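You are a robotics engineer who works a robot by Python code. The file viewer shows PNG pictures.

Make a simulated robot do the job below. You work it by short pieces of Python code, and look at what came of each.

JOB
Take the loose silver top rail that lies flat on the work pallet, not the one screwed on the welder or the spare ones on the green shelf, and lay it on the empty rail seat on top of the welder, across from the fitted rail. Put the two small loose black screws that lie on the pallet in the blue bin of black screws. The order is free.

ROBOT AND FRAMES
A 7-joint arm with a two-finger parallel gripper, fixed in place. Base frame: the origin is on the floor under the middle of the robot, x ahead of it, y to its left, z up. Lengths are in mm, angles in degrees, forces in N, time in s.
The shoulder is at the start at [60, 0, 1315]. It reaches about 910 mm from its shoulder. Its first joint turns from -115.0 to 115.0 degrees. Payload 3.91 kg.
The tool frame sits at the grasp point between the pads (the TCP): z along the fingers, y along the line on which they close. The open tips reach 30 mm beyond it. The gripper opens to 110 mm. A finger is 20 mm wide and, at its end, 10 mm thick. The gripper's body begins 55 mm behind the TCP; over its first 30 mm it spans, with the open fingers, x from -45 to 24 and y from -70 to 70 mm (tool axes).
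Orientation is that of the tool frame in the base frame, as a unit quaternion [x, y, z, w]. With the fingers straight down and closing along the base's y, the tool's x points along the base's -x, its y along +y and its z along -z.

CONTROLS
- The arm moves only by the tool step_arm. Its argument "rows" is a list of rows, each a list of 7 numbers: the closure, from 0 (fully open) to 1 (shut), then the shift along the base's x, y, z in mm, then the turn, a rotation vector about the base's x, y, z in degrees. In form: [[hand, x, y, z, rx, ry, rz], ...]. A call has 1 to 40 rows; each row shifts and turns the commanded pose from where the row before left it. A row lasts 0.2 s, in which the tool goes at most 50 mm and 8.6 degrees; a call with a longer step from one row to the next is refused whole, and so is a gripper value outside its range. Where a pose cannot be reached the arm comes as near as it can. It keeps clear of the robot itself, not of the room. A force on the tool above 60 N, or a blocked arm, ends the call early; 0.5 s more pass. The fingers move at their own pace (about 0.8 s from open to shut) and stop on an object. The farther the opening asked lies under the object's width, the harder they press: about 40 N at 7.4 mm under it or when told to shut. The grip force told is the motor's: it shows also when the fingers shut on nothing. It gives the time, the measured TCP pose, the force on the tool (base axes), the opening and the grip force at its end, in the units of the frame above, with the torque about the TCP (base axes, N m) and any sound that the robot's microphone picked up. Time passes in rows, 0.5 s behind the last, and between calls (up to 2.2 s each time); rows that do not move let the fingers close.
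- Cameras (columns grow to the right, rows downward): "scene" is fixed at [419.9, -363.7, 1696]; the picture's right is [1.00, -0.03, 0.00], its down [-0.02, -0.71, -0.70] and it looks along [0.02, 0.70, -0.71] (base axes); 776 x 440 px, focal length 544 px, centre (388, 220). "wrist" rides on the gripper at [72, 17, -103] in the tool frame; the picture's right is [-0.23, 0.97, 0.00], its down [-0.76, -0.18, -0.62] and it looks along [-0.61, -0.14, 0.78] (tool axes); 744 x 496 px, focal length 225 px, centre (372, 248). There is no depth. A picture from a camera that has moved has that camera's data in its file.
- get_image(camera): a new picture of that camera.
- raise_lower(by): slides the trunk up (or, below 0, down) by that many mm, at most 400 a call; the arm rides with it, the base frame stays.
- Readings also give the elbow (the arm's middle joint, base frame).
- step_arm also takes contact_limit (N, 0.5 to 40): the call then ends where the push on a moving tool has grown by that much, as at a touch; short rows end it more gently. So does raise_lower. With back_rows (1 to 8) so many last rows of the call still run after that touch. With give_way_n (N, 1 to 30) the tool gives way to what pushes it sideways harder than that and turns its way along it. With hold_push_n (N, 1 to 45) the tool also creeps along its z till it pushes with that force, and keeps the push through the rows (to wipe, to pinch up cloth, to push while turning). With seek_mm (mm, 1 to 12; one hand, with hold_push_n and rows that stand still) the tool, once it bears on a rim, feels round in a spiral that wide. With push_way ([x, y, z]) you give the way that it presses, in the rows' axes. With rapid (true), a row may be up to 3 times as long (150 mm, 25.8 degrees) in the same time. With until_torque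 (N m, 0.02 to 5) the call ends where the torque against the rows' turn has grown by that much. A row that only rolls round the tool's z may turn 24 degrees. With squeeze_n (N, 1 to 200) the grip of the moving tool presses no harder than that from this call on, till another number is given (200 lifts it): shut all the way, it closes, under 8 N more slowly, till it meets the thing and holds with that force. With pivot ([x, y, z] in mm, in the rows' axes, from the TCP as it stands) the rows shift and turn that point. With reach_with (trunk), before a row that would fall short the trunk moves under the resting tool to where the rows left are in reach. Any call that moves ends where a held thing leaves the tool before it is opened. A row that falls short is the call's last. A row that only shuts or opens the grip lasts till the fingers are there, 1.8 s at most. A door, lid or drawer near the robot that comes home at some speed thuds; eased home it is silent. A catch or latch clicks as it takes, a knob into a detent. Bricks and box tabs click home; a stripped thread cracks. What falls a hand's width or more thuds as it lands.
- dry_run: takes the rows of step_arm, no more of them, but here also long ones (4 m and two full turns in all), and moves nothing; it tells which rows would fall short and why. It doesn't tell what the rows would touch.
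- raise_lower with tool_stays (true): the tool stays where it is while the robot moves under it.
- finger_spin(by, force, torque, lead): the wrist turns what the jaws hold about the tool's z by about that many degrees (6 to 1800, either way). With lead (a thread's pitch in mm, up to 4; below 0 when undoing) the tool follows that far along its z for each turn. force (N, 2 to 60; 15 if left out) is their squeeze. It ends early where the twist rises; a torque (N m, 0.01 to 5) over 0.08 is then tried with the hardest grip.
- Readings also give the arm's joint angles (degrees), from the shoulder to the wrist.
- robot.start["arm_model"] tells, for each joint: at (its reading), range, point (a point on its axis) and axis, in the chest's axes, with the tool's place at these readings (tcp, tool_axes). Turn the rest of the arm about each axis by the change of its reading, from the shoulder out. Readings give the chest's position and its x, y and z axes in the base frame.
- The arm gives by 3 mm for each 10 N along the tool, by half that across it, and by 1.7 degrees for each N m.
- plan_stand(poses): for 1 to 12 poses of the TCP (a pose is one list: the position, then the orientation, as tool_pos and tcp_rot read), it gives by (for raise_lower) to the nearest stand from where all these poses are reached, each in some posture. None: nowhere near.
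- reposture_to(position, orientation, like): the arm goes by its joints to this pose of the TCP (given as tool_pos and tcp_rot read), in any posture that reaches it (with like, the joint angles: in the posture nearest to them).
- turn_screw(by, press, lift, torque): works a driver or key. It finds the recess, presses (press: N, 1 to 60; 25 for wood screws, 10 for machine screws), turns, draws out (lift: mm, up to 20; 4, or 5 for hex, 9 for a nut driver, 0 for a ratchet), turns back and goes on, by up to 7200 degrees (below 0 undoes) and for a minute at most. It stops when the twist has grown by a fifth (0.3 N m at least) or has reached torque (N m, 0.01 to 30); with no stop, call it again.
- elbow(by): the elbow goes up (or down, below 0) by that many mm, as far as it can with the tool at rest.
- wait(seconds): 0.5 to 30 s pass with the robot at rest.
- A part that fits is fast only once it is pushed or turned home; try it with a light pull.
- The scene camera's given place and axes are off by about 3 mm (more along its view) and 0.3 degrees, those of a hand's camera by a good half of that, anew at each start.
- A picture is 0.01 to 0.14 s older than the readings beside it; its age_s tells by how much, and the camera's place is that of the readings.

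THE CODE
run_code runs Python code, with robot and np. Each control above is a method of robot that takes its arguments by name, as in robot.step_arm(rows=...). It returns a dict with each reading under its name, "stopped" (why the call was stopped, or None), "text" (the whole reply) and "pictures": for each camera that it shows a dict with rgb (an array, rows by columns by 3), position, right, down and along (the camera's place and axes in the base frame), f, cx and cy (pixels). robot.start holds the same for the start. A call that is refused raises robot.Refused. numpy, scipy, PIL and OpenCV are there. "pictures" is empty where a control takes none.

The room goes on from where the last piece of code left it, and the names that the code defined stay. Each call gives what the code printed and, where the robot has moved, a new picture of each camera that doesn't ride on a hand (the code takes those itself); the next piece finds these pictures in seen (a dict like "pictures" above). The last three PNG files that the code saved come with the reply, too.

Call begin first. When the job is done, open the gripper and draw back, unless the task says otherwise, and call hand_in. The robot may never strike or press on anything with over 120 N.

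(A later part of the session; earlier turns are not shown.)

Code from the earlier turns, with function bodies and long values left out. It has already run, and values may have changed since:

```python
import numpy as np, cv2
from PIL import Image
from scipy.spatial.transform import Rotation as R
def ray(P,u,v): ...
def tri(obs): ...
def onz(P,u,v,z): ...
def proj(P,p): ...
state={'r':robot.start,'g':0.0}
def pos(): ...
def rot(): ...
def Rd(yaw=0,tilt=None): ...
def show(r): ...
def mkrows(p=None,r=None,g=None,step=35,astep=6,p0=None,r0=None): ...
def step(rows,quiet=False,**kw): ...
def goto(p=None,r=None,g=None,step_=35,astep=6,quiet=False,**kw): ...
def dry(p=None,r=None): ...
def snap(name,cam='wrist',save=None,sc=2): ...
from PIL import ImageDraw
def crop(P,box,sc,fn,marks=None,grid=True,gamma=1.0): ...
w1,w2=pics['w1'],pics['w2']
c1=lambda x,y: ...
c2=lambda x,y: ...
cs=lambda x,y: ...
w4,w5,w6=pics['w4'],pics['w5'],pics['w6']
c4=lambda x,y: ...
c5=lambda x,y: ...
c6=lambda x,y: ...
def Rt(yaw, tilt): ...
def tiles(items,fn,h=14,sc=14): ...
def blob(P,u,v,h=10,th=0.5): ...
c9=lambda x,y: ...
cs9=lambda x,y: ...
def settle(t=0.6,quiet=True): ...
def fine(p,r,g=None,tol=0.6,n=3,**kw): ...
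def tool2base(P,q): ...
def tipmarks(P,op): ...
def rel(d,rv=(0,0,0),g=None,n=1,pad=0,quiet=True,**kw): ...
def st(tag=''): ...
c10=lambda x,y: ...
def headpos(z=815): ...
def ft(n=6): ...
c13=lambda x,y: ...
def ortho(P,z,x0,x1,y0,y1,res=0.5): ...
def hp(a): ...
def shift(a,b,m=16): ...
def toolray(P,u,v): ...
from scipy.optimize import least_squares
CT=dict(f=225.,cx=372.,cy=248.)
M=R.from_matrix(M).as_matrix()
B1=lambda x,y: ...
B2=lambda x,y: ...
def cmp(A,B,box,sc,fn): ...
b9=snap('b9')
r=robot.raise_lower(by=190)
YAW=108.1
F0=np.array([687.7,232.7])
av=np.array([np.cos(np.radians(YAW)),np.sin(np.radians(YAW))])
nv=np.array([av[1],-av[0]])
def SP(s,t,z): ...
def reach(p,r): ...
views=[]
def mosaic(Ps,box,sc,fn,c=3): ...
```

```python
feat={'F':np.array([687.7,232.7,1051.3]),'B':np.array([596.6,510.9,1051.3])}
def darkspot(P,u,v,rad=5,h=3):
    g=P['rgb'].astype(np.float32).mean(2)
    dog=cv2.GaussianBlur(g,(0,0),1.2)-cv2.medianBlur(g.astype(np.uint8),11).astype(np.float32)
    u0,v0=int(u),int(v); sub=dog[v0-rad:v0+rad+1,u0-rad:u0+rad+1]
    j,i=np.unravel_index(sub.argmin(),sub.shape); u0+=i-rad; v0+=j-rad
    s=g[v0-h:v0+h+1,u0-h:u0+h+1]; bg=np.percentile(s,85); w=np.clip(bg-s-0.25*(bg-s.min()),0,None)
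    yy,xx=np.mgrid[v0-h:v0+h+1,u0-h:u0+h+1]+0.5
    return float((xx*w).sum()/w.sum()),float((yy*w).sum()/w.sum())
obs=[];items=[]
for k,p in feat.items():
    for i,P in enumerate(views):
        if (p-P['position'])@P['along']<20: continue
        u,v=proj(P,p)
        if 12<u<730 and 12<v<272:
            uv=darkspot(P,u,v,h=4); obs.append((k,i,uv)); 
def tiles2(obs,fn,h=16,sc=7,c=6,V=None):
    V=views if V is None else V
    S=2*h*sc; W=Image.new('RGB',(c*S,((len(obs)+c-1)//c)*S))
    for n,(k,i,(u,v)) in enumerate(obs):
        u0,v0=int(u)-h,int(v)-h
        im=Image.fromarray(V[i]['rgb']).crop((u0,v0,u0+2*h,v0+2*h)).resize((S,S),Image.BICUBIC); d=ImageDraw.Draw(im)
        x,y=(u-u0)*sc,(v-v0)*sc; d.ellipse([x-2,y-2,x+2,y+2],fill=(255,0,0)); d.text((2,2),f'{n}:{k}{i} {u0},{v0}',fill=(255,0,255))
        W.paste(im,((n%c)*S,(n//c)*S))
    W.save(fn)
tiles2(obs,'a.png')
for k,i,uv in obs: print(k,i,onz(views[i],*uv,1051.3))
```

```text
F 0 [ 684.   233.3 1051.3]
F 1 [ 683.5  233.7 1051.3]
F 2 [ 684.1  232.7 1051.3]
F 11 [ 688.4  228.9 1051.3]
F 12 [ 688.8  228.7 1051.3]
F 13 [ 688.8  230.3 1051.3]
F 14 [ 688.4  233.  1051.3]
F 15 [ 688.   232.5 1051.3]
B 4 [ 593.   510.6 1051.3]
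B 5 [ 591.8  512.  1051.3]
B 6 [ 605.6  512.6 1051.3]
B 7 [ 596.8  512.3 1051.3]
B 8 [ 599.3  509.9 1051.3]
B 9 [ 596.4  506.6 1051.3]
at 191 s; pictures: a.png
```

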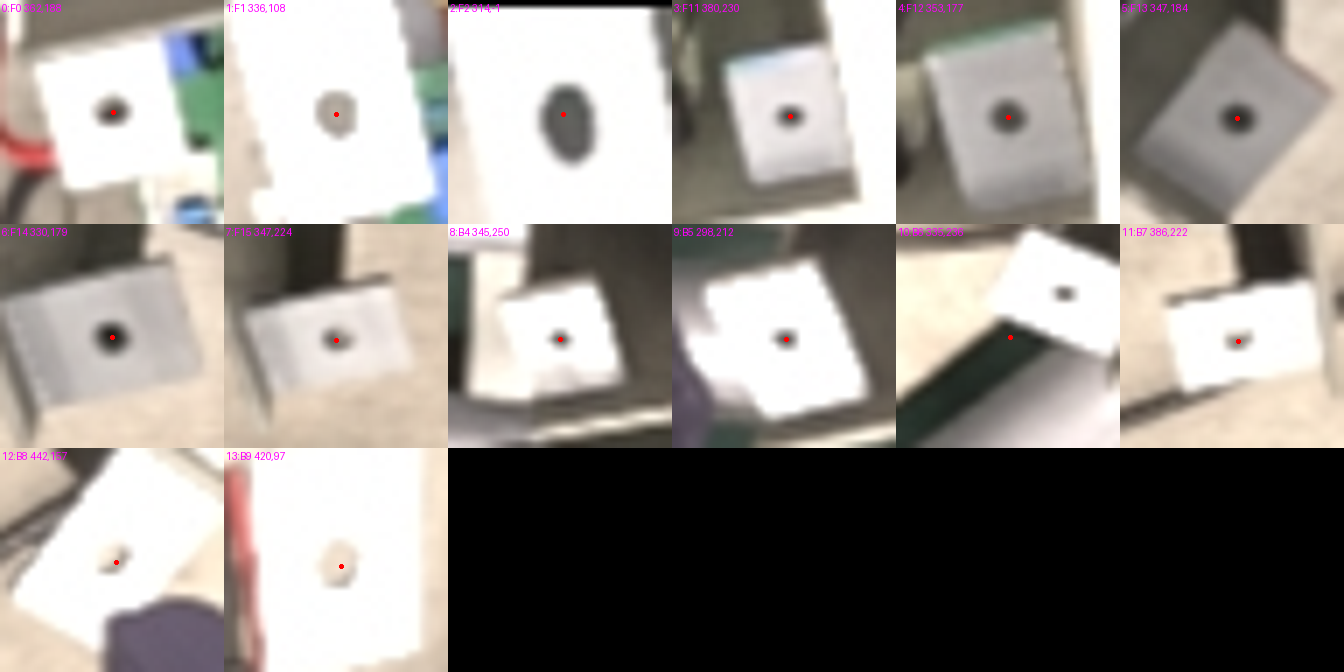

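```python
def fixo(n,du,dv): k,i,(u,v)=obs[n]; obs[n]=(k,i,(u+du,v+dv))
fixo(2,4/7,9/7); fixo(10,55/7,-44/7); fixo(12,-2/7,-3/7); fixo(13,-3/7,-2/7)
sift=cv2.SIFT_create(contrastThreshold=0.03)
mask=np.zeros((496,744),np.uint8); 
cv2.fillPoly(mask,[np.array([(0,0),(744,0),(744,240),(540,240),(470,170),(450,180),(450,215),(480,255),(290,280),(310,235),(295,208),(260,225),(200,300),(0,330)])],255)
KP=[]
for P in views:
    g=cv2.cvtColor(P['rgb'],cv2.COLOR_RGB2GRAY); g2=cv2.resize(g,None,fx=2,fy=2,interpolation=cv2.INTER_CUBIC)
    k,d=sift.detectAndCompute(g2,cv2.resize(mask,None,fx=2,fy=2,interpolation=cv2.INTER_NEAREST))
    KP.append((np.array([[(q.pt[0]+0.25)/2,(q.pt[1]+0.25)/2] for q in k]),d,np.array([q.size/2 for q in k])))
par={}
def find(x):
    while par.setdefault(x,x)!=x: x=par[x]
    return x
bf=cv2.BFMatcher()
for i in range(len(views)):
    for j in range(i+1,len(views)):
        for m,n in bf.knnMatch(KP[i][1],KP[j][1],k=2):
            if m.distance<0.72*n.distance and KP[i][2][m.queryIdx]<10:
                p,e=tri([(views[i],*KP[i][0][m.queryIdx]),(views[j],*KP[j][0][m.trainIdx])])
                if max(e)<4 and 780<p[2]<1080 and 350<p[0]<900 and 0<p[1]<650:
                    par[find((i,m.queryIdx))]=find((j,m.trainIdx))
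tr={}
for x in list(par): tr.setdefault(find(x),[]).append(x)
tracks=[]
for t in tr.values():
    vs=[a for a,b in t]
    if len(set(vs))==len(vs) and len(t)>=3: tracks.append([(a,tuple(KP[a][0][b])) for a,b in t])
print(len(tracks),np.bincount([a for t in tracks for a,_ in t]))
for k in 'FB': tracks.insert(0,[(i,uv) for kk,i,uv in obs if kk==k])  # B first, then F
def meanpose(P):
    # tool pose: mean of the TCP reading and of what the camera data imply
    Rc=R.from_matrix(np.stack([P['right'],P['down'],P['along']],1))*R.from_matrix(M).inv()
    Rm=R.from_quat([Rc.as_quat(),P['tr'].as_quat()]).mean()
    return (P['tp']+P['position']-Rm.apply(CT['position']))/2,Rm
MP=[meanpose(P) for P in views]
def campose(tp,tr_,mt):
    Rc=tr_.as_matrix()@M@R.from_rotvec(mt[3:6],degrees=True).as_matrix()
    return tp+tr_.apply(CT['position']+mt[:3]),Rc
X0=np.array([tri([(views[a],*uv) for a,uv in t])[0] for t in tracks])
oi=np.array([a for t in tracks for a,_ in t]); op=np.array([n for n,t in enumerate(tracks) for _ in t]); ouv=np.array([uv for t in tracks for _,uv in t])
nV=len(views)
def resid(x):
    mt=x[:8]; dv=x[8:8+6*nV].reshape(nV,6); X=x[8+6*nV:].reshape(-1,3)
    C=[campose(MP[i][0]+dv[i,:3],R.from_rotvec(dv[i,3:],degrees=True)*MP[i][1],mt) for i in range(nV)]
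    Cp=np.array([c[0] for c in C]); CR=np.array([c[1] for c in C])
    q=np.einsum('nij,ni->nj',CR[oi],X[op]-Cp[oi]); xy=q[:,:2]/q[:,2:]
    xy=xy*(1+mt[7]*(xy**2).sum(1,keepdims=True))
    e=(np.array([372,248])+(225+mt[6])*xy-ouv)/0.4
    e=e/np.sqrt(np.sqrt(1+(e**2).sum(1,keepdims=True)/2))
    return np.concatenate([e.ravel(),mt[:3]/2.5,mt[3:6]/0.25,[mt[6]/2,mt[7]/0.02],(dv[:,:3]/0.5).ravel(),(dv[:,3:]/0.12).ravel()])
from scipy.sparse import lil_matrix
n=8+6*nV+X0.size; Sp=lil_matrix((2*len(oi)+8+6*nV,n),dtype=int)
for k in range(len(oi)):
    for r_ in (2*k,2*k+1):
        Sp[r_,:8]=1; Sp[r_,8+6*oi[k]:14+6*oi[k]]=1; Sp[r_,8+6*nV+3*op[k]:11+6*nV+3*op[k]]=1
b=2*len(oi)
for k in range(8): Sp[b+k,k]=1
for i in range(nV):
    for k in range(3): Sp[b+8+3*i+k,8+6*i+k]=1; Sp[b+8+3*nV+3*i+k,11+6*i+k]=1
x0=np.concatenate([np.zeros(8+6*nV),X0.ravel()])
sol=least_squares(resid,x0,jac_sparsity=Sp,x_scale='jac',max_nfev=60,tr_options=dict(atol=1e-10,btol=1e-10))
x=sol.x; print(sol.cost,len(oi),sol.status); print('mount',x[:8].round(3)); print(x[8:8+6*nV].reshape(nV,6).round(2)); X=x[8+6*nV:].reshape(-1,3); print('B',X[0],'F',X[1],np.linalg.norm(X[0]-X[1]))
print(sol.fun[:28].reshape(-1,2).round(1)*0.4)
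```

```text
83 [14 22 32 31 25 12 19 22 24 24 13 15 11  7 16  7]
662.8525925071424 308 2
mount [ 2.464e+00 -8.490e-01  8.400e-02 -1.160e-01 -4.800e-02  2.000e-03
 -9.570e-01 -2.000e-03]
[[-0.2   0.02 -0.07  0.05  0.11 -0.11]
 [ 0.34 -0.65  0.33 -0.05 -0.02  0.09]
 [-0.04  0.16 -0.16  0.06  0.06  0.04]
 [-0.31 -0.2  -0.22 -0.02 -0.17 -0.13]
 [ 0.54 -0.17  0.39  0.03  0.01  0.01]
 [-0.06  0.3  -0.01 -0.05  0.04  0.04]
 [ 0.16  0.44  0.86  0.04  0.02  0.1 ]
 [-0.18 -0.25 -0.26 -0.07 -0.01 -0.02]
 [-0.38 -0.42 -0.47 -0.01 -0.02 -0.05]
 [-0.15  0.08 -0.46  0.    0.06 -0.  ]
 [ 0.41  0.05 -0.09 -0.   -0.08  0.05]
 [-0.21 -0.24  0.09 -0.    0.    0.03]
 [-0.22 -0.05  0.08  0.05  0.03 -0.01]
 [ 0.19  0.46 -0.12 -0.   -0.   -0.05]
 [ 0.23  0.11  0.18 -0.02 -0.01 -0.  ]
 [-0.1   0.36 -0.06  0.02 -0.    0.01]]
B [ 594.46335209  509.70955733 1052.34070112] F [ 685.94376777  231.2181357  1052.61271235] 293.1317321009052
[[-0.12  0.32]
 [-0.4  -0.4 ]
 [-0.12  0.32]
 [ 0.08 -0.16]
 [-0.12 -0.2 ]
 [-0.12  0.04]
 [ 0.04 -0.08]
 [-0.08 -0.08]
 [ 0.04 -0.  ]
 [-0.04  0.04]
 [-0.16  0.  ]
 [ 0.16 -0.  ]
 [-0.    0.12]
 [ 0.2  -0.  ]]
at 191 s; pictures: none, as the robot has not moved
```

```python
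MT=x[:8].copy(); SB,SF=X[0].copy(),X[1].copy()
def corr(P):
    tp,tr_=meanpose(P); c,Rc=campose(tp,tr_,MT)
    Q=dict(P); Q.update(position=c,right=Rc[:,0],down=Rc[:,1],along=Rc[:,2],f=225+MT[6],tp=tp,tr=tr_); return Q
CV=[corr(P) for P in views]
c,Rc=campose(np.zeros(3),R.identity(),MT); CT2=dict(position=c,right=Rc[:,0],down=Rc[:,1],along=Rc[:,2],f=225+MT[6],cx=372.,cy=248.)
goto([430,230,1180],Rd(89),g=0.6,quiet=True)
r=robot.raise_lower(by=-190); state['r']=r; show(r)
RV=[]
for p in [(425,330,985),(420,290,940),(428,255,900),(430,200,900),(432,150,900),(432,110,910)]:
    goto(p,Rd(89),step_=15,quiet=True); settle(1.8); print(pos(),state['r']['joint angles'])
    RV.append(corr(snap('r%d'%len(RV))))
mosaic(RV,(290,0,450,290),3,'a.png',c=3)
```

```text
pos [427.7, 229.7, 991.1] rot [-0.701, 0.713, -0.003, 0.003] F [0.5, -0.1, -0.4] T [-0.02, 0.02, 0.02] open 46.3 gf 0.0 stop None
   J [-4.4, 31.5, 36.6, 114.7, -27.9, 42.2, -31.1] elbow [287.0, 41.7, 1403.1] trunk [-672.0, 318.0]
[425.2 328.7 985.2] [-17.9, 38.6, 34.9, 102.1, -28.1, 48.3, -23.0]
[421.1 290.6 938.5] [-16.2, 39.5, 31.4, 110.4, -32.1, 38.6, -21.6]
[428.4 255.8 900. ] [-14.3, 42.4, 27.8, 113.9, -35.6, 32.8, -22.4]
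[428.8 199.3 900. ] [-8.4, 39.5, 26.4, 120.2, -37.2, 28.5, -25.5]
[433.  149.2 901.2] [-1.3, 38.0, 26.3, 124.0, -38.5, 25.8, -30.9]
[431.1 109.1 909.5] [5.6, 36.1, 27.8, 126.4, -37.9, 26.0, -36.5]
at 216 s; pictures: scene, a.png
```

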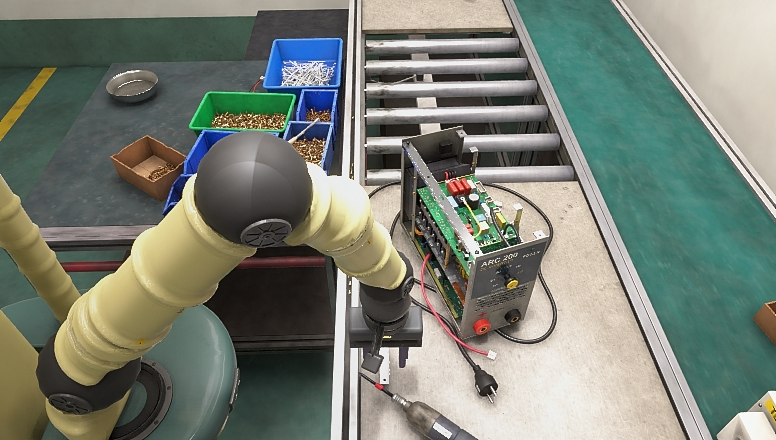

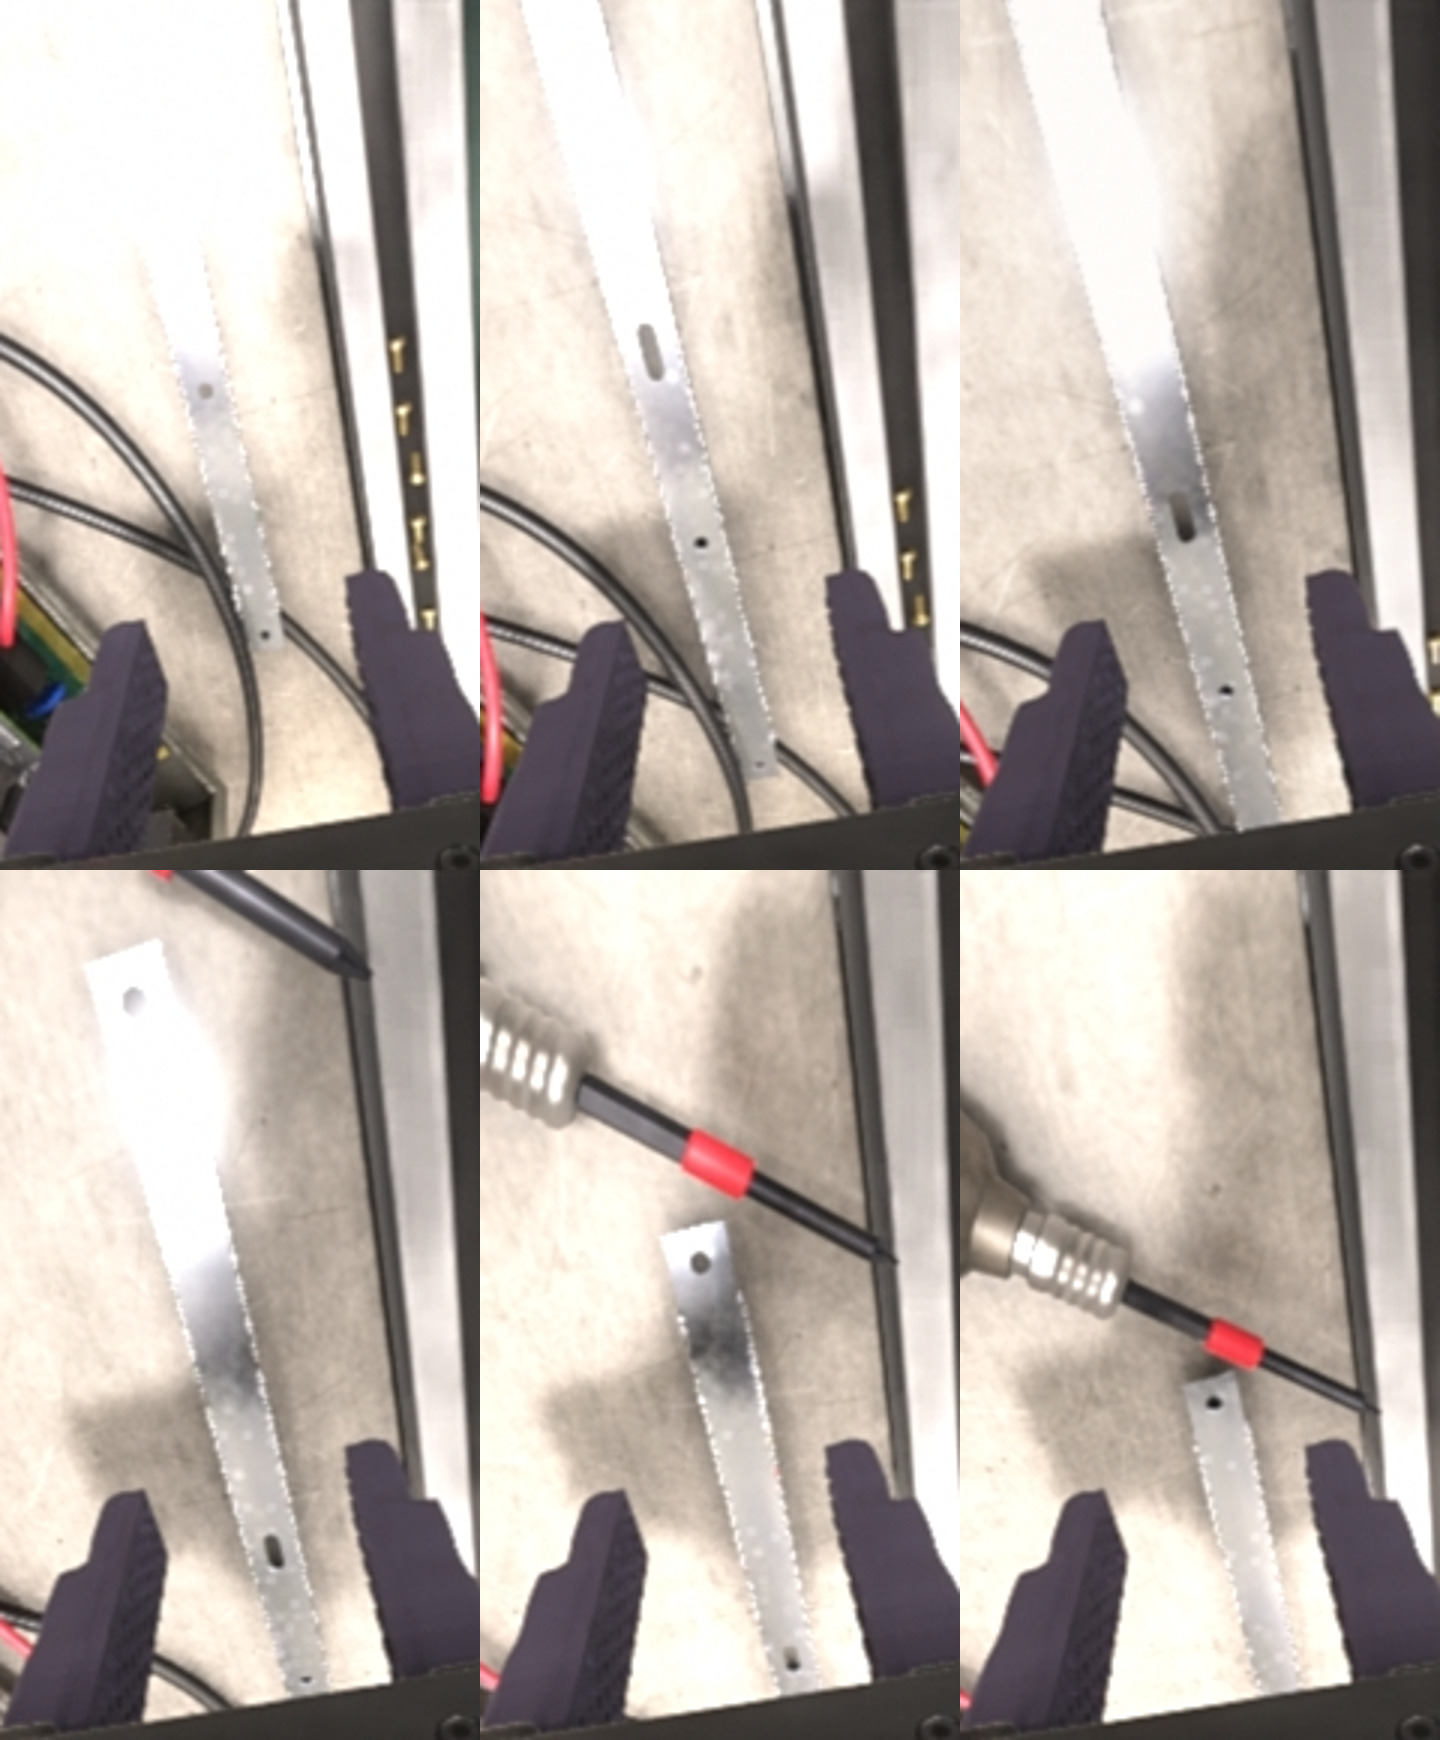

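```python
def mz(i,x_,y_): return (RV[i],290+(x_-480*(i%3))/3,(y_-870*(i//3))/3)
RO=dict(near=[mz(3,134,1001),mz(4,700,1262),mz(5,1214,1402),(corr(w5),)+c5(212,219)[1:]],
 slot=[mz(1,651,352),mz(2,1182,517),mz(3,274,1552),mz(4,792,1659),(corr(w6),)+c6(309,420)[1:],(corr(w5),)+c5(404,1122)[1:]],
 hole=[mz(0,205,391),mz(1,701,542),mz(2,1226,690),mz(3,306,1678),(corr(w6),)+c6(399,793)[1:]],
 far=[mz(0,265,635),mz(1,759,764),(corr(w4),)+c4(390,1232)[1:],(corr(w1),)+c1(840,95)[1:]])
for k,o in RO.items():
    print(k,tri(o)); print('    ',[onz(*q,822)[:2].tolist() for q in o])
print(onz(*mz(3,84,964),822),onz(*mz(3,160,938),822),onz(*mz(4,660,1237),822),onz(*mz(4,724,1220),822))
tiles2([(k,[id(P) for P in RV].index(id(q[0])),q[1:]) for k,o in RO.items() for q in o if any(q[0] is P for P in RV)],'a.png',V=RV)
```

```text
near (array([430.4, 107.5, 820.8]), [0.1, 0.2, 0.9, 0.7])
     [[430.4, 107.6], [430.5, 107.3], [429.4, 107.0], [431.0, 107.5]]
slot (array([433.5, 243.4, 820.7]), [0.1, 0.6, 0.4, 0.6, 0.3, 0.2])
     [[433.3, 243.2], [433.8, 243.4], [432.9, 242.5], [432.8, 242.2], [433.6, 242.9], [433.5, 242.4]]
hole (array([434.6, 301.3, 821.1]), [0.1, 0.2, 0.7, 0.6, 0.2])
     [[434.4, 301.1], [434.4, 300.8], [434.9, 301.3], [434.0, 299.9], [434.6, 301.0]]
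far (array([435.6, 401.2, 824. ]), [0.3, 0.8, 1.3, 0.4])
     [[436.1, 402.5], [436.5, 402.1], [434.6, 403.4], [436.1, 401.3]]
[438.  100.1 822. ] [422.4 100.5 822. ] [438.3  99.7 822. ] [422.6 100.  822. ]
at 216 s; pictures: a.png
```

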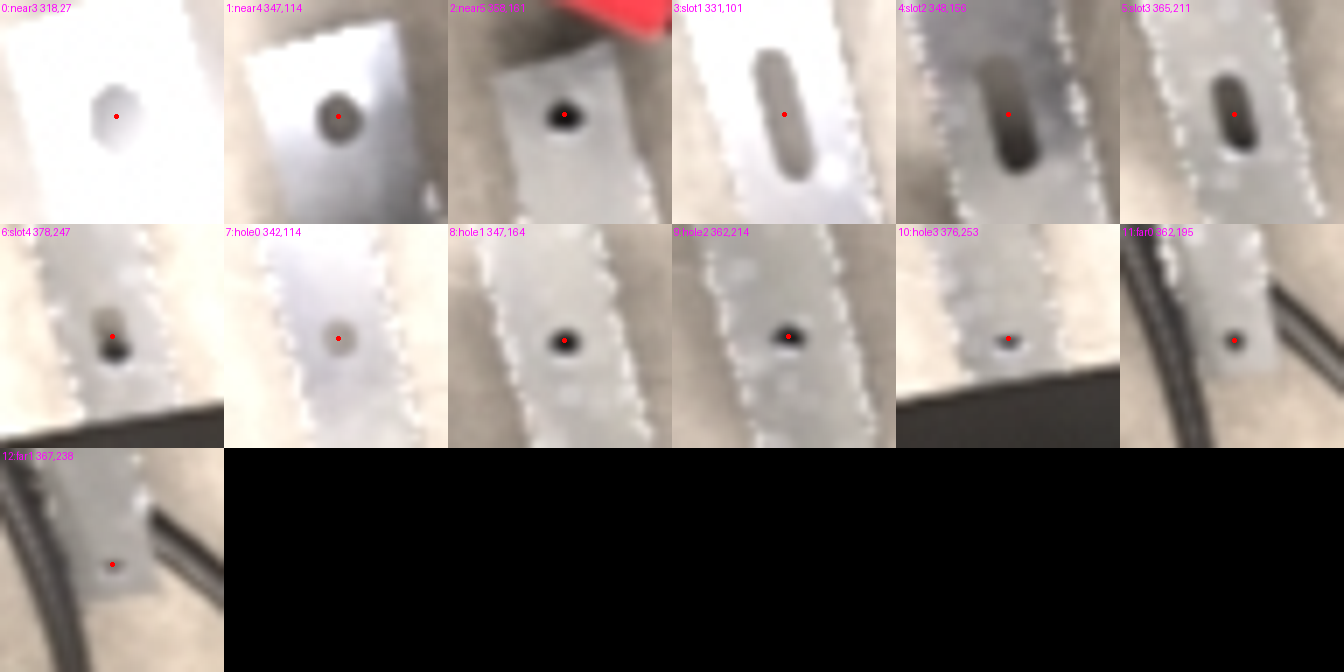

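```python
RG=Rd(88.85)
goto([433.4,254.5,885],RG,g=1-34/110,step_=15,quiet=True); settle(2.0,False)
def angerr(Rg): return (rot()*Rg.inv()).as_rotvec(degrees=True).round(2)
print(angerr(RG))
goto([433.4,254.5,865],RG,step_=5,quiet=True); settle(2.0,False); print(angerr(RG))
g1=corr(snap('g1'))
crop(g1,(310,120,440,280),7,'a.png',marks=[proj(g1,p) for p in ([433.5,243.4,821],[434.6,301.3,821],[*pos()[:2],821])])
```

```text
pos [432.6, 256.0, 885.9] rot [-0.7, 0.714, 0.002, 0.0] F [-1.4, 0.6, 0.5] T [-0.01, 0.01, -0.01] open 33.6 gf 0.0 stop None
   J [-15.0, 44.2, 26.3, 113.4, -36.6, 30.7, -22.0] elbow [338.8, 94.0, 1342.2] trunk [-672.0, 318.0]
   > mean force: [-0.19, 0.06, -0.1]
[0.16 0.16 0.02]
pos [434.1, 253.6, 863.1] rot [-0.7, 0.714, -0.001, 0.003] F [0.1, -0.3, -0.5] T [0.01, 0.0, 0.01] open 33.6 gf 0.1 stop None
   J [-16.8, 46.3, 23.4, 113.6, -38.7, 27.5, -20.1] elbow [347.1, 104.8, 1328.7] trunk [-672.0, 318.0]
   > mean force: [-0.19, -0.04, 0.07]
[ 0.16 -0.33  0.02]
at 224 s; pictures: scene, a.png
```

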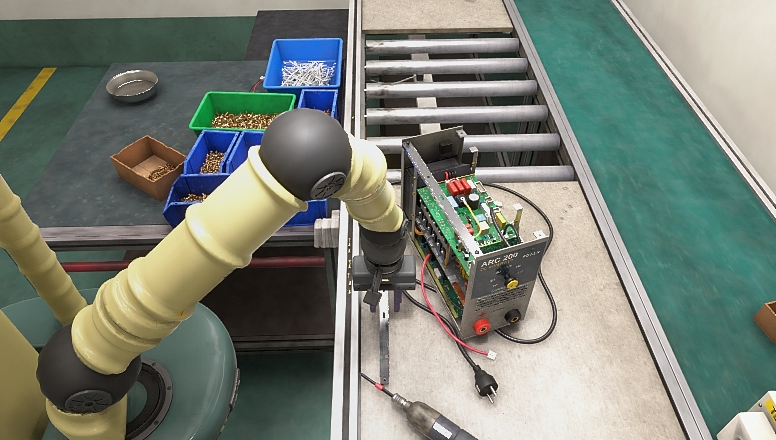

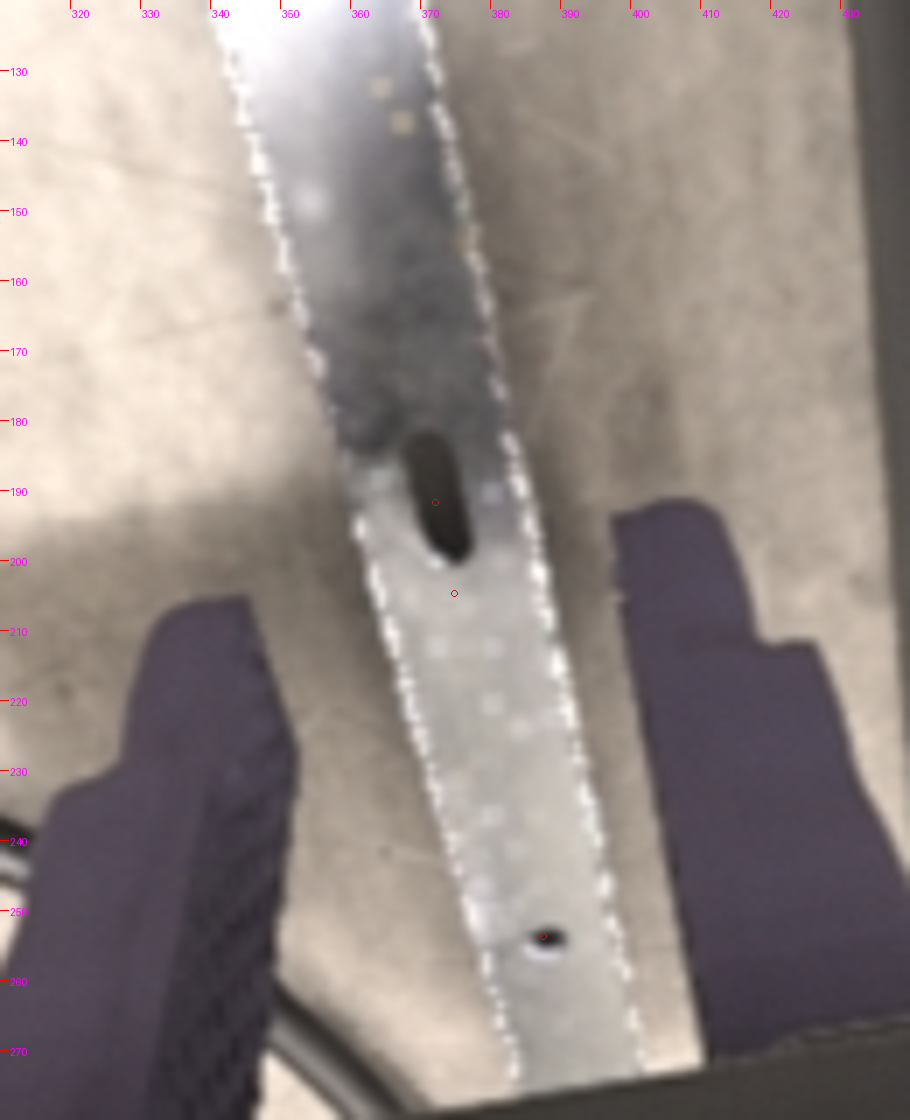

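```python
rel((-0.5,0.5,-14.5),n=7,contact_limit=4); settle(2,False); print(angerr(RG))
g2=corr(snap('g2')); crop(g2,(310,120,440,280),6,'a.png',marks=[proj(g2,p) for p in ([433.5,243.4,821],[434.6,301.3,821],[*pos()[:2],821])])
r=step([[1,0,0,0,0,0,0]]*9,squeeze_n=25); settle(1,False)
g3=corr(snap('g3')); crop(g3,(310,120,440,280),6,'b.png',marks=[proj(g3,p) for p in ([433.5,243.4,821],[434.6,301.3,821],[*pos()[:2],821])])
```

```text
pos [432.5, 254.0, 848.8] rot [-0.7, 0.714, -0.001, 0.003] F [0.8, -0.5, -1.9] T [-0.01, 0.0, 0.0] open 33.6 gf 0.0 stop None
   J [-18.0, 48.0, 21.8, 113.5, -39.8, 25.6, -19.1] elbow [353.1, 109.6, 1318.6] trunk [-672.0, 318.0]
   > mean force: [0.21, -0.09, 0.02]
[ 0.16 -0.33  0.02]
pos [432.9, 254.0, 848.7] rot [-0.701, 0.713, -0.003, 0.001] F [-0.4, 0.1, 1.7] T [0.04, 0.03, 0.04] open 16.9 gf 22.6 stop None
   J [-18.1, 48.1, 21.8, 113.2, -39.7, 26.2, -19.2] elbow [352.6, 110.4, 1322.5] trunk [-672.0, 318.0]
   > mean force: [0.03, -0.07, 0.68]
   > joints allow a turn about the tool's z of: [290.0, -180.0]
pos [432.8, 254.0, 848.7] rot [-0.701, 0.713, -0.003, 0.001] F [0.2, 0.4, 0.9] T [-0.07, 0.0, 0.02] open 16.9 gf 22.7 stop None
   J [-18.1, 48.1, 21.8, 113.2, -39.7, 26.2, -19.2] elbow [352.6, 110.4, 1322.5] trunk [-672.0, 318.0]
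   > mean force: [0.11, -0.36, 0.76]
at 232 s; pictures: scene, a.png, b.png
```

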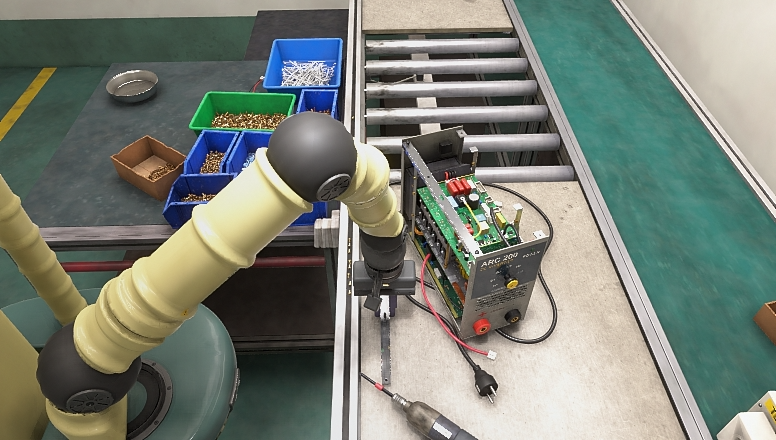

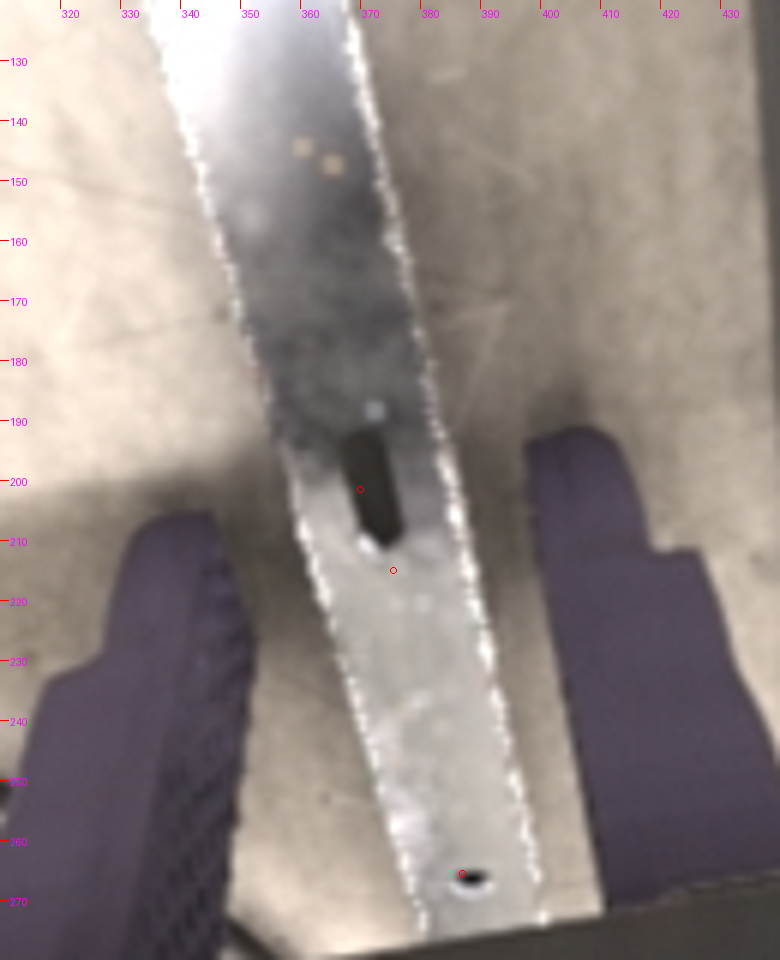

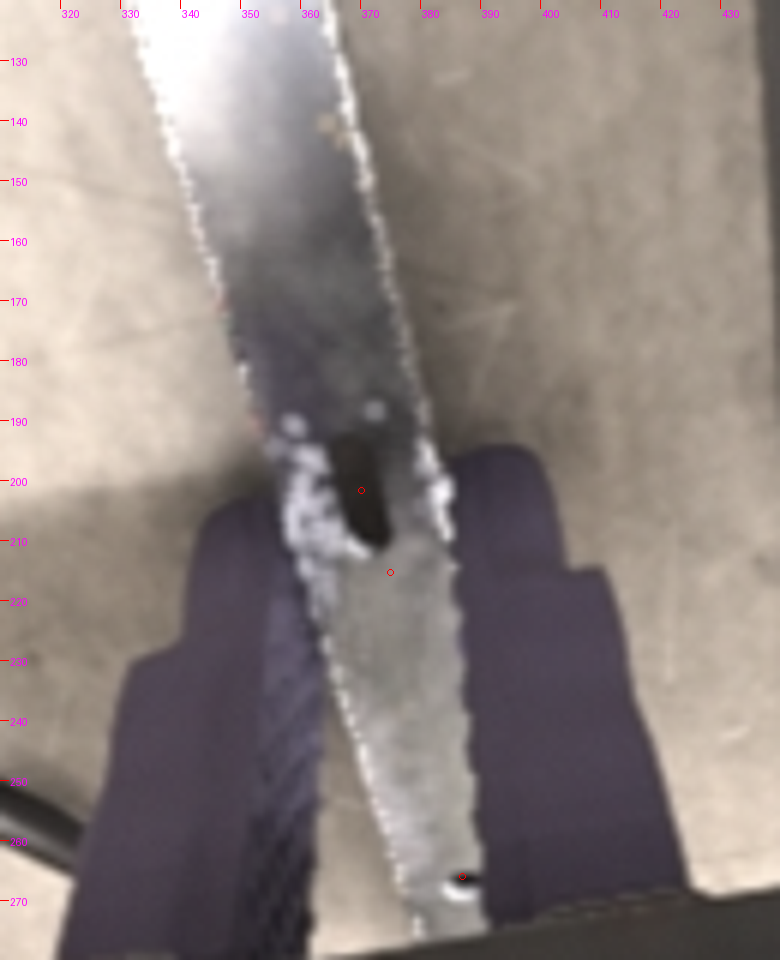

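```python
r=rel((0,0,25),n=8,contact_limit=4,quiet=False); settle(1,False)
g4=corr(snap('g4')); crop(g4,(290,0,440,280),4,'a.png')
s=snap('s_l',cam='scene'); crop(s,(350,200,440,400),6,'b.png')
```

```text
pos [432.5, 254.3, 873.3] rot [-0.701, 0.713, -0.003, 0.001] F [1.2, 0.5, -1.3] T [0.02, 0.02, -0.02] open 16.9 gf 22.2 stop None
   J [-16.5, 45.2, 24.3, 113.6, -37.6, 29.1, -20.8] elbow [339.3, 98.8, 1337.2] trunk [-672.0, 318.0]
   > joints allow a turn about the tool's z of: [280.0, -180.0]
pos [432.6, 254.5, 873.1] rot [-0.701, 0.713, -0.003, 0.001] F [-0.1, -0.4, -0.1] T [0.01, 0.0, -0.03] open 16.9 gf 22.0 stop None
   J [-16.5, 45.2, 24.3, 113.6, -37.6, 29.1, -20.8] elbow [339.3, 98.8, 1337.2] trunk [-672.0, 318.0]
   > mean force: [-0.27, -0.18, -0.9]
at 235 s; pictures: scene, a.png, b.png
```

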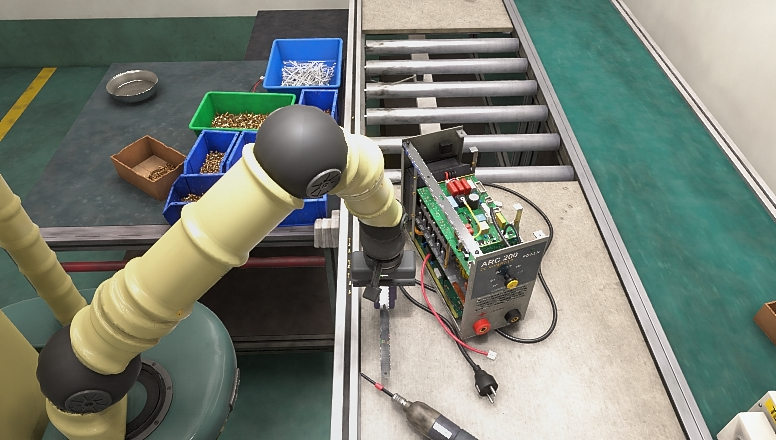

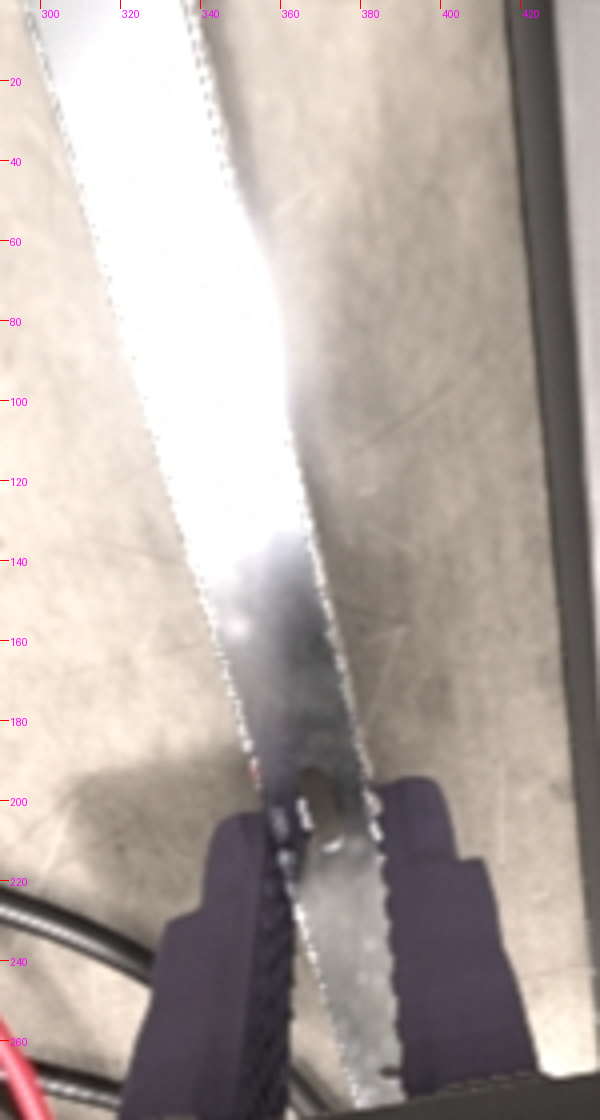

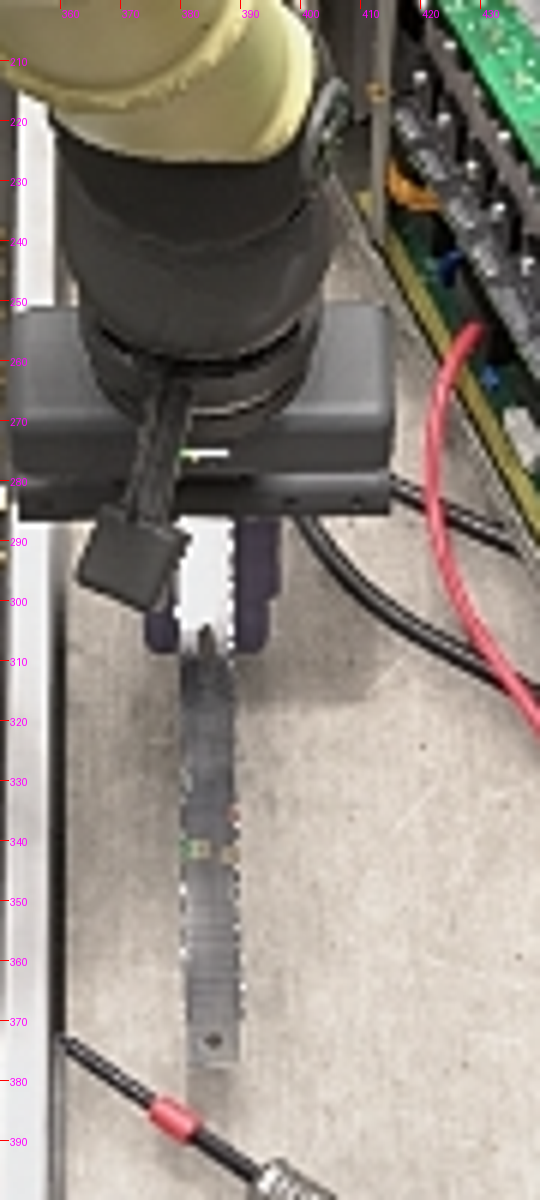

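```python
goto([432.6,254.5,950],RG,step_=15,quiet=True)
r=robot.raise_lower(by=190); state['r']=r; show(r); settle(1)
g5=corr(snap('g5')); s5=snap('s5',cam='scene')
SM=(SB+SF)/2; SY=np.degrees(np.arctan2(*(SB-SF)[[1,0]])); print(SM,SY)
RS=Rd(SY)
goto([SM[0],SM[1],1135],RS,step_=15,astep=3,quiet=True); settle(1,False)
goto([SM[0],SM[1],1112],RS,step_=5,quiet=True,contact_limit=3); settle(2,False); print(angerr(RS))
g6=corr(snap('g6')); s6=snap('s6',cam='scene')
crop(g5,(280,0,440,280),4,'a.png'); crop(g6,(280,0,440,280),4,'b.png'); crop(s6,(430,90,570,260),7,'c.png')
```

```text
pos [433.4, 255.4, 1138.5] rot [-0.698, 0.716, 0.0, 0.0] F [-0.5, -0.9, -1.4] T [0.01, 0.04, -0.01] open 16.9 gf 22.1 stop None
   J [-10.0, 37.4, 33.2, 112.2, -31.4, 39.4, -25.9] elbow [313.8, 65.5, 1565.0] trunk [-862.0, 128.0]
[ 640.20355993  370.46384651 1052.47670674] 108.18460602015483
pos [641.5, 370.5, 1138.9] rot [0.811, -0.585, 0.0, -0.003] F [0.5, -0.8, -1.6] T [-0.01, -0.02, 0.0] open 16.9 gf 22.7 stop None
   J [-23.4, 71.4, 35.4, 35.3, -34.0, 78.9, -65.1] elbow [399.3, 172.9, 1369.3] trunk [-862.0, 128.0]
   > mean force: [-0.01, 0.03, -0.85]
pos [639.0, 370.3, 1111.3] rot [0.811, -0.586, -0.002, 0.004] F [0.2, 0.0, -0.4] T [0.01, -0.01, -0.01] open 16.9 gf 22.2 stop None
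   J [-23.6, 73.4, 34.8, 35.7, -34.1, 77.2, -64.8] elbow [400.8, 170.4, 1357.2] trunk [-862.0, 128.0]
   > mean force: [0.08, -0.09, -0.98]
[-0.24  0.45  0.11]
at 249 s; pictures: scene, a.png, b.png, c.png
```

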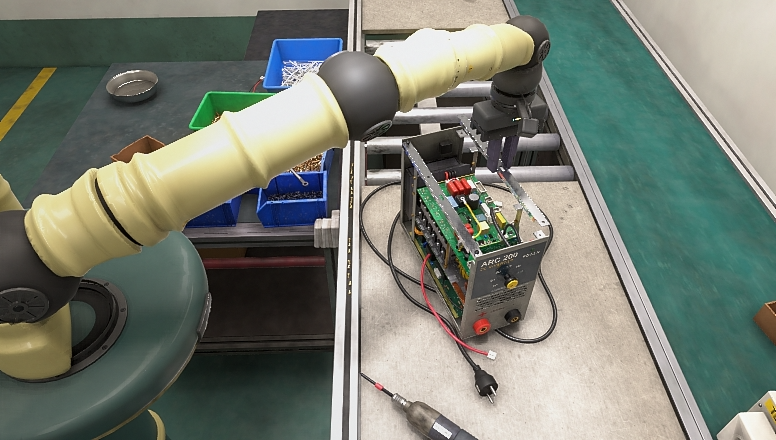

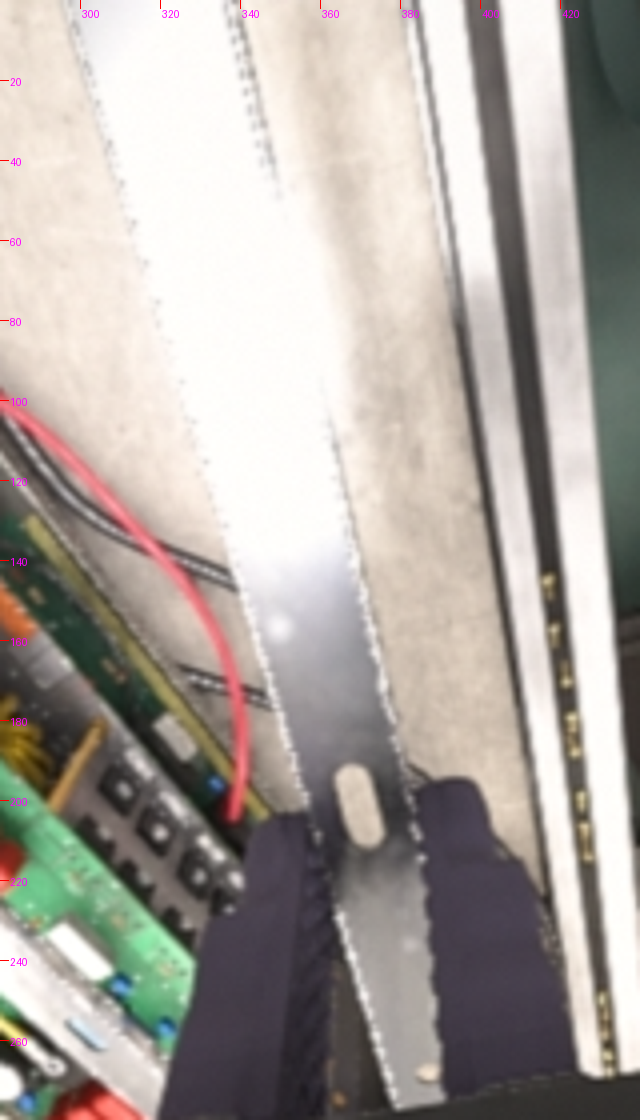

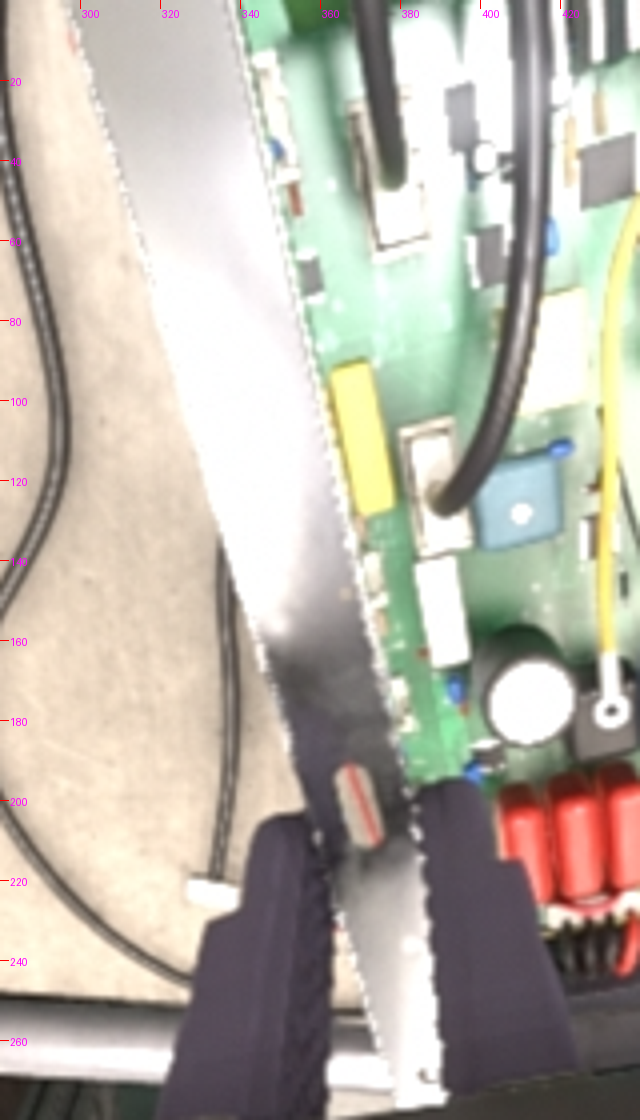

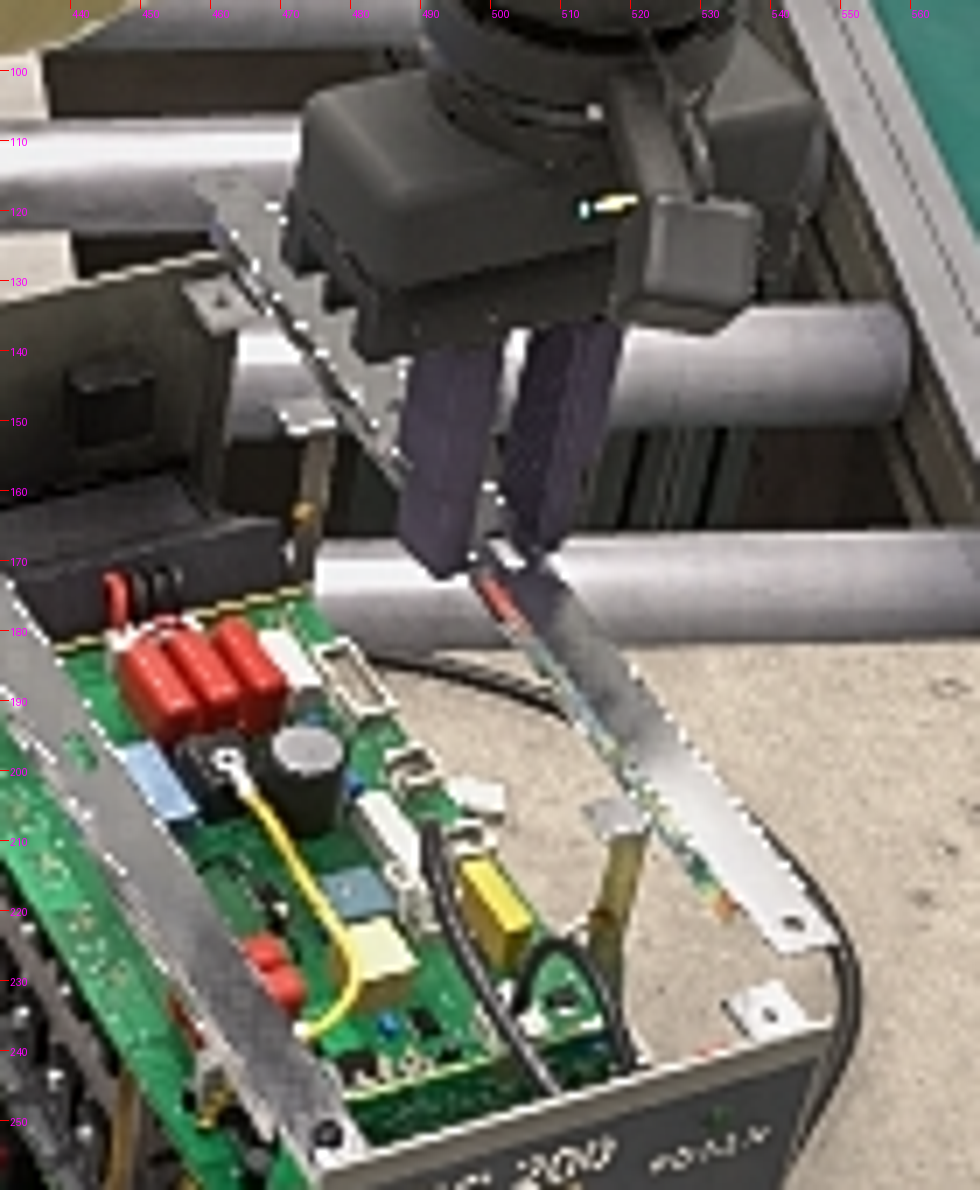

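```python
def toolpt(u,v,z=27.7):
    o,d=ray(CT2,u,v); return (o+d*(z-o[2])/d[2])
print('slot',toolpt(280+360/4,806/4).round(2),'hole',toolpt(280+429/4,1073/4).round(2))
for nm,pts in dict(L=[(72,10),(105,140),(140,255),(216,510),(260,650),(292,760),(340,920),(385,1065)],R=[(235,10),(270,150),(300,285),(340,490),(375,640),(400,750)]).items():
    print(nm,[toolpt(280+a/4,b/4)[:2].round(1).tolist() for a,b in pts])
crop(s6,(525,205,560,245),20,'a.png'); crop(s6,(448,108,483,155),20,'b.png')
```

```text
slot [10.43 -0.64 27.7 ] hole [-50.2   -0.88  27.7 ]
L [[101.7, -8.3], [92.1, -8.9], [82.4, -8.9], [56.0, -9.1], [37.5, -8.9], [20.4, -9.1], [-10.2, -9.2], [-46.0, -9.0]]
R [[97.9, 7.6], [87.4, 7.9], [75.8, 8.0], [54.6, 7.3], [35.2, 7.5], [18.2, 7.6]]
at 249 s; pictures: a.png, b.png
```

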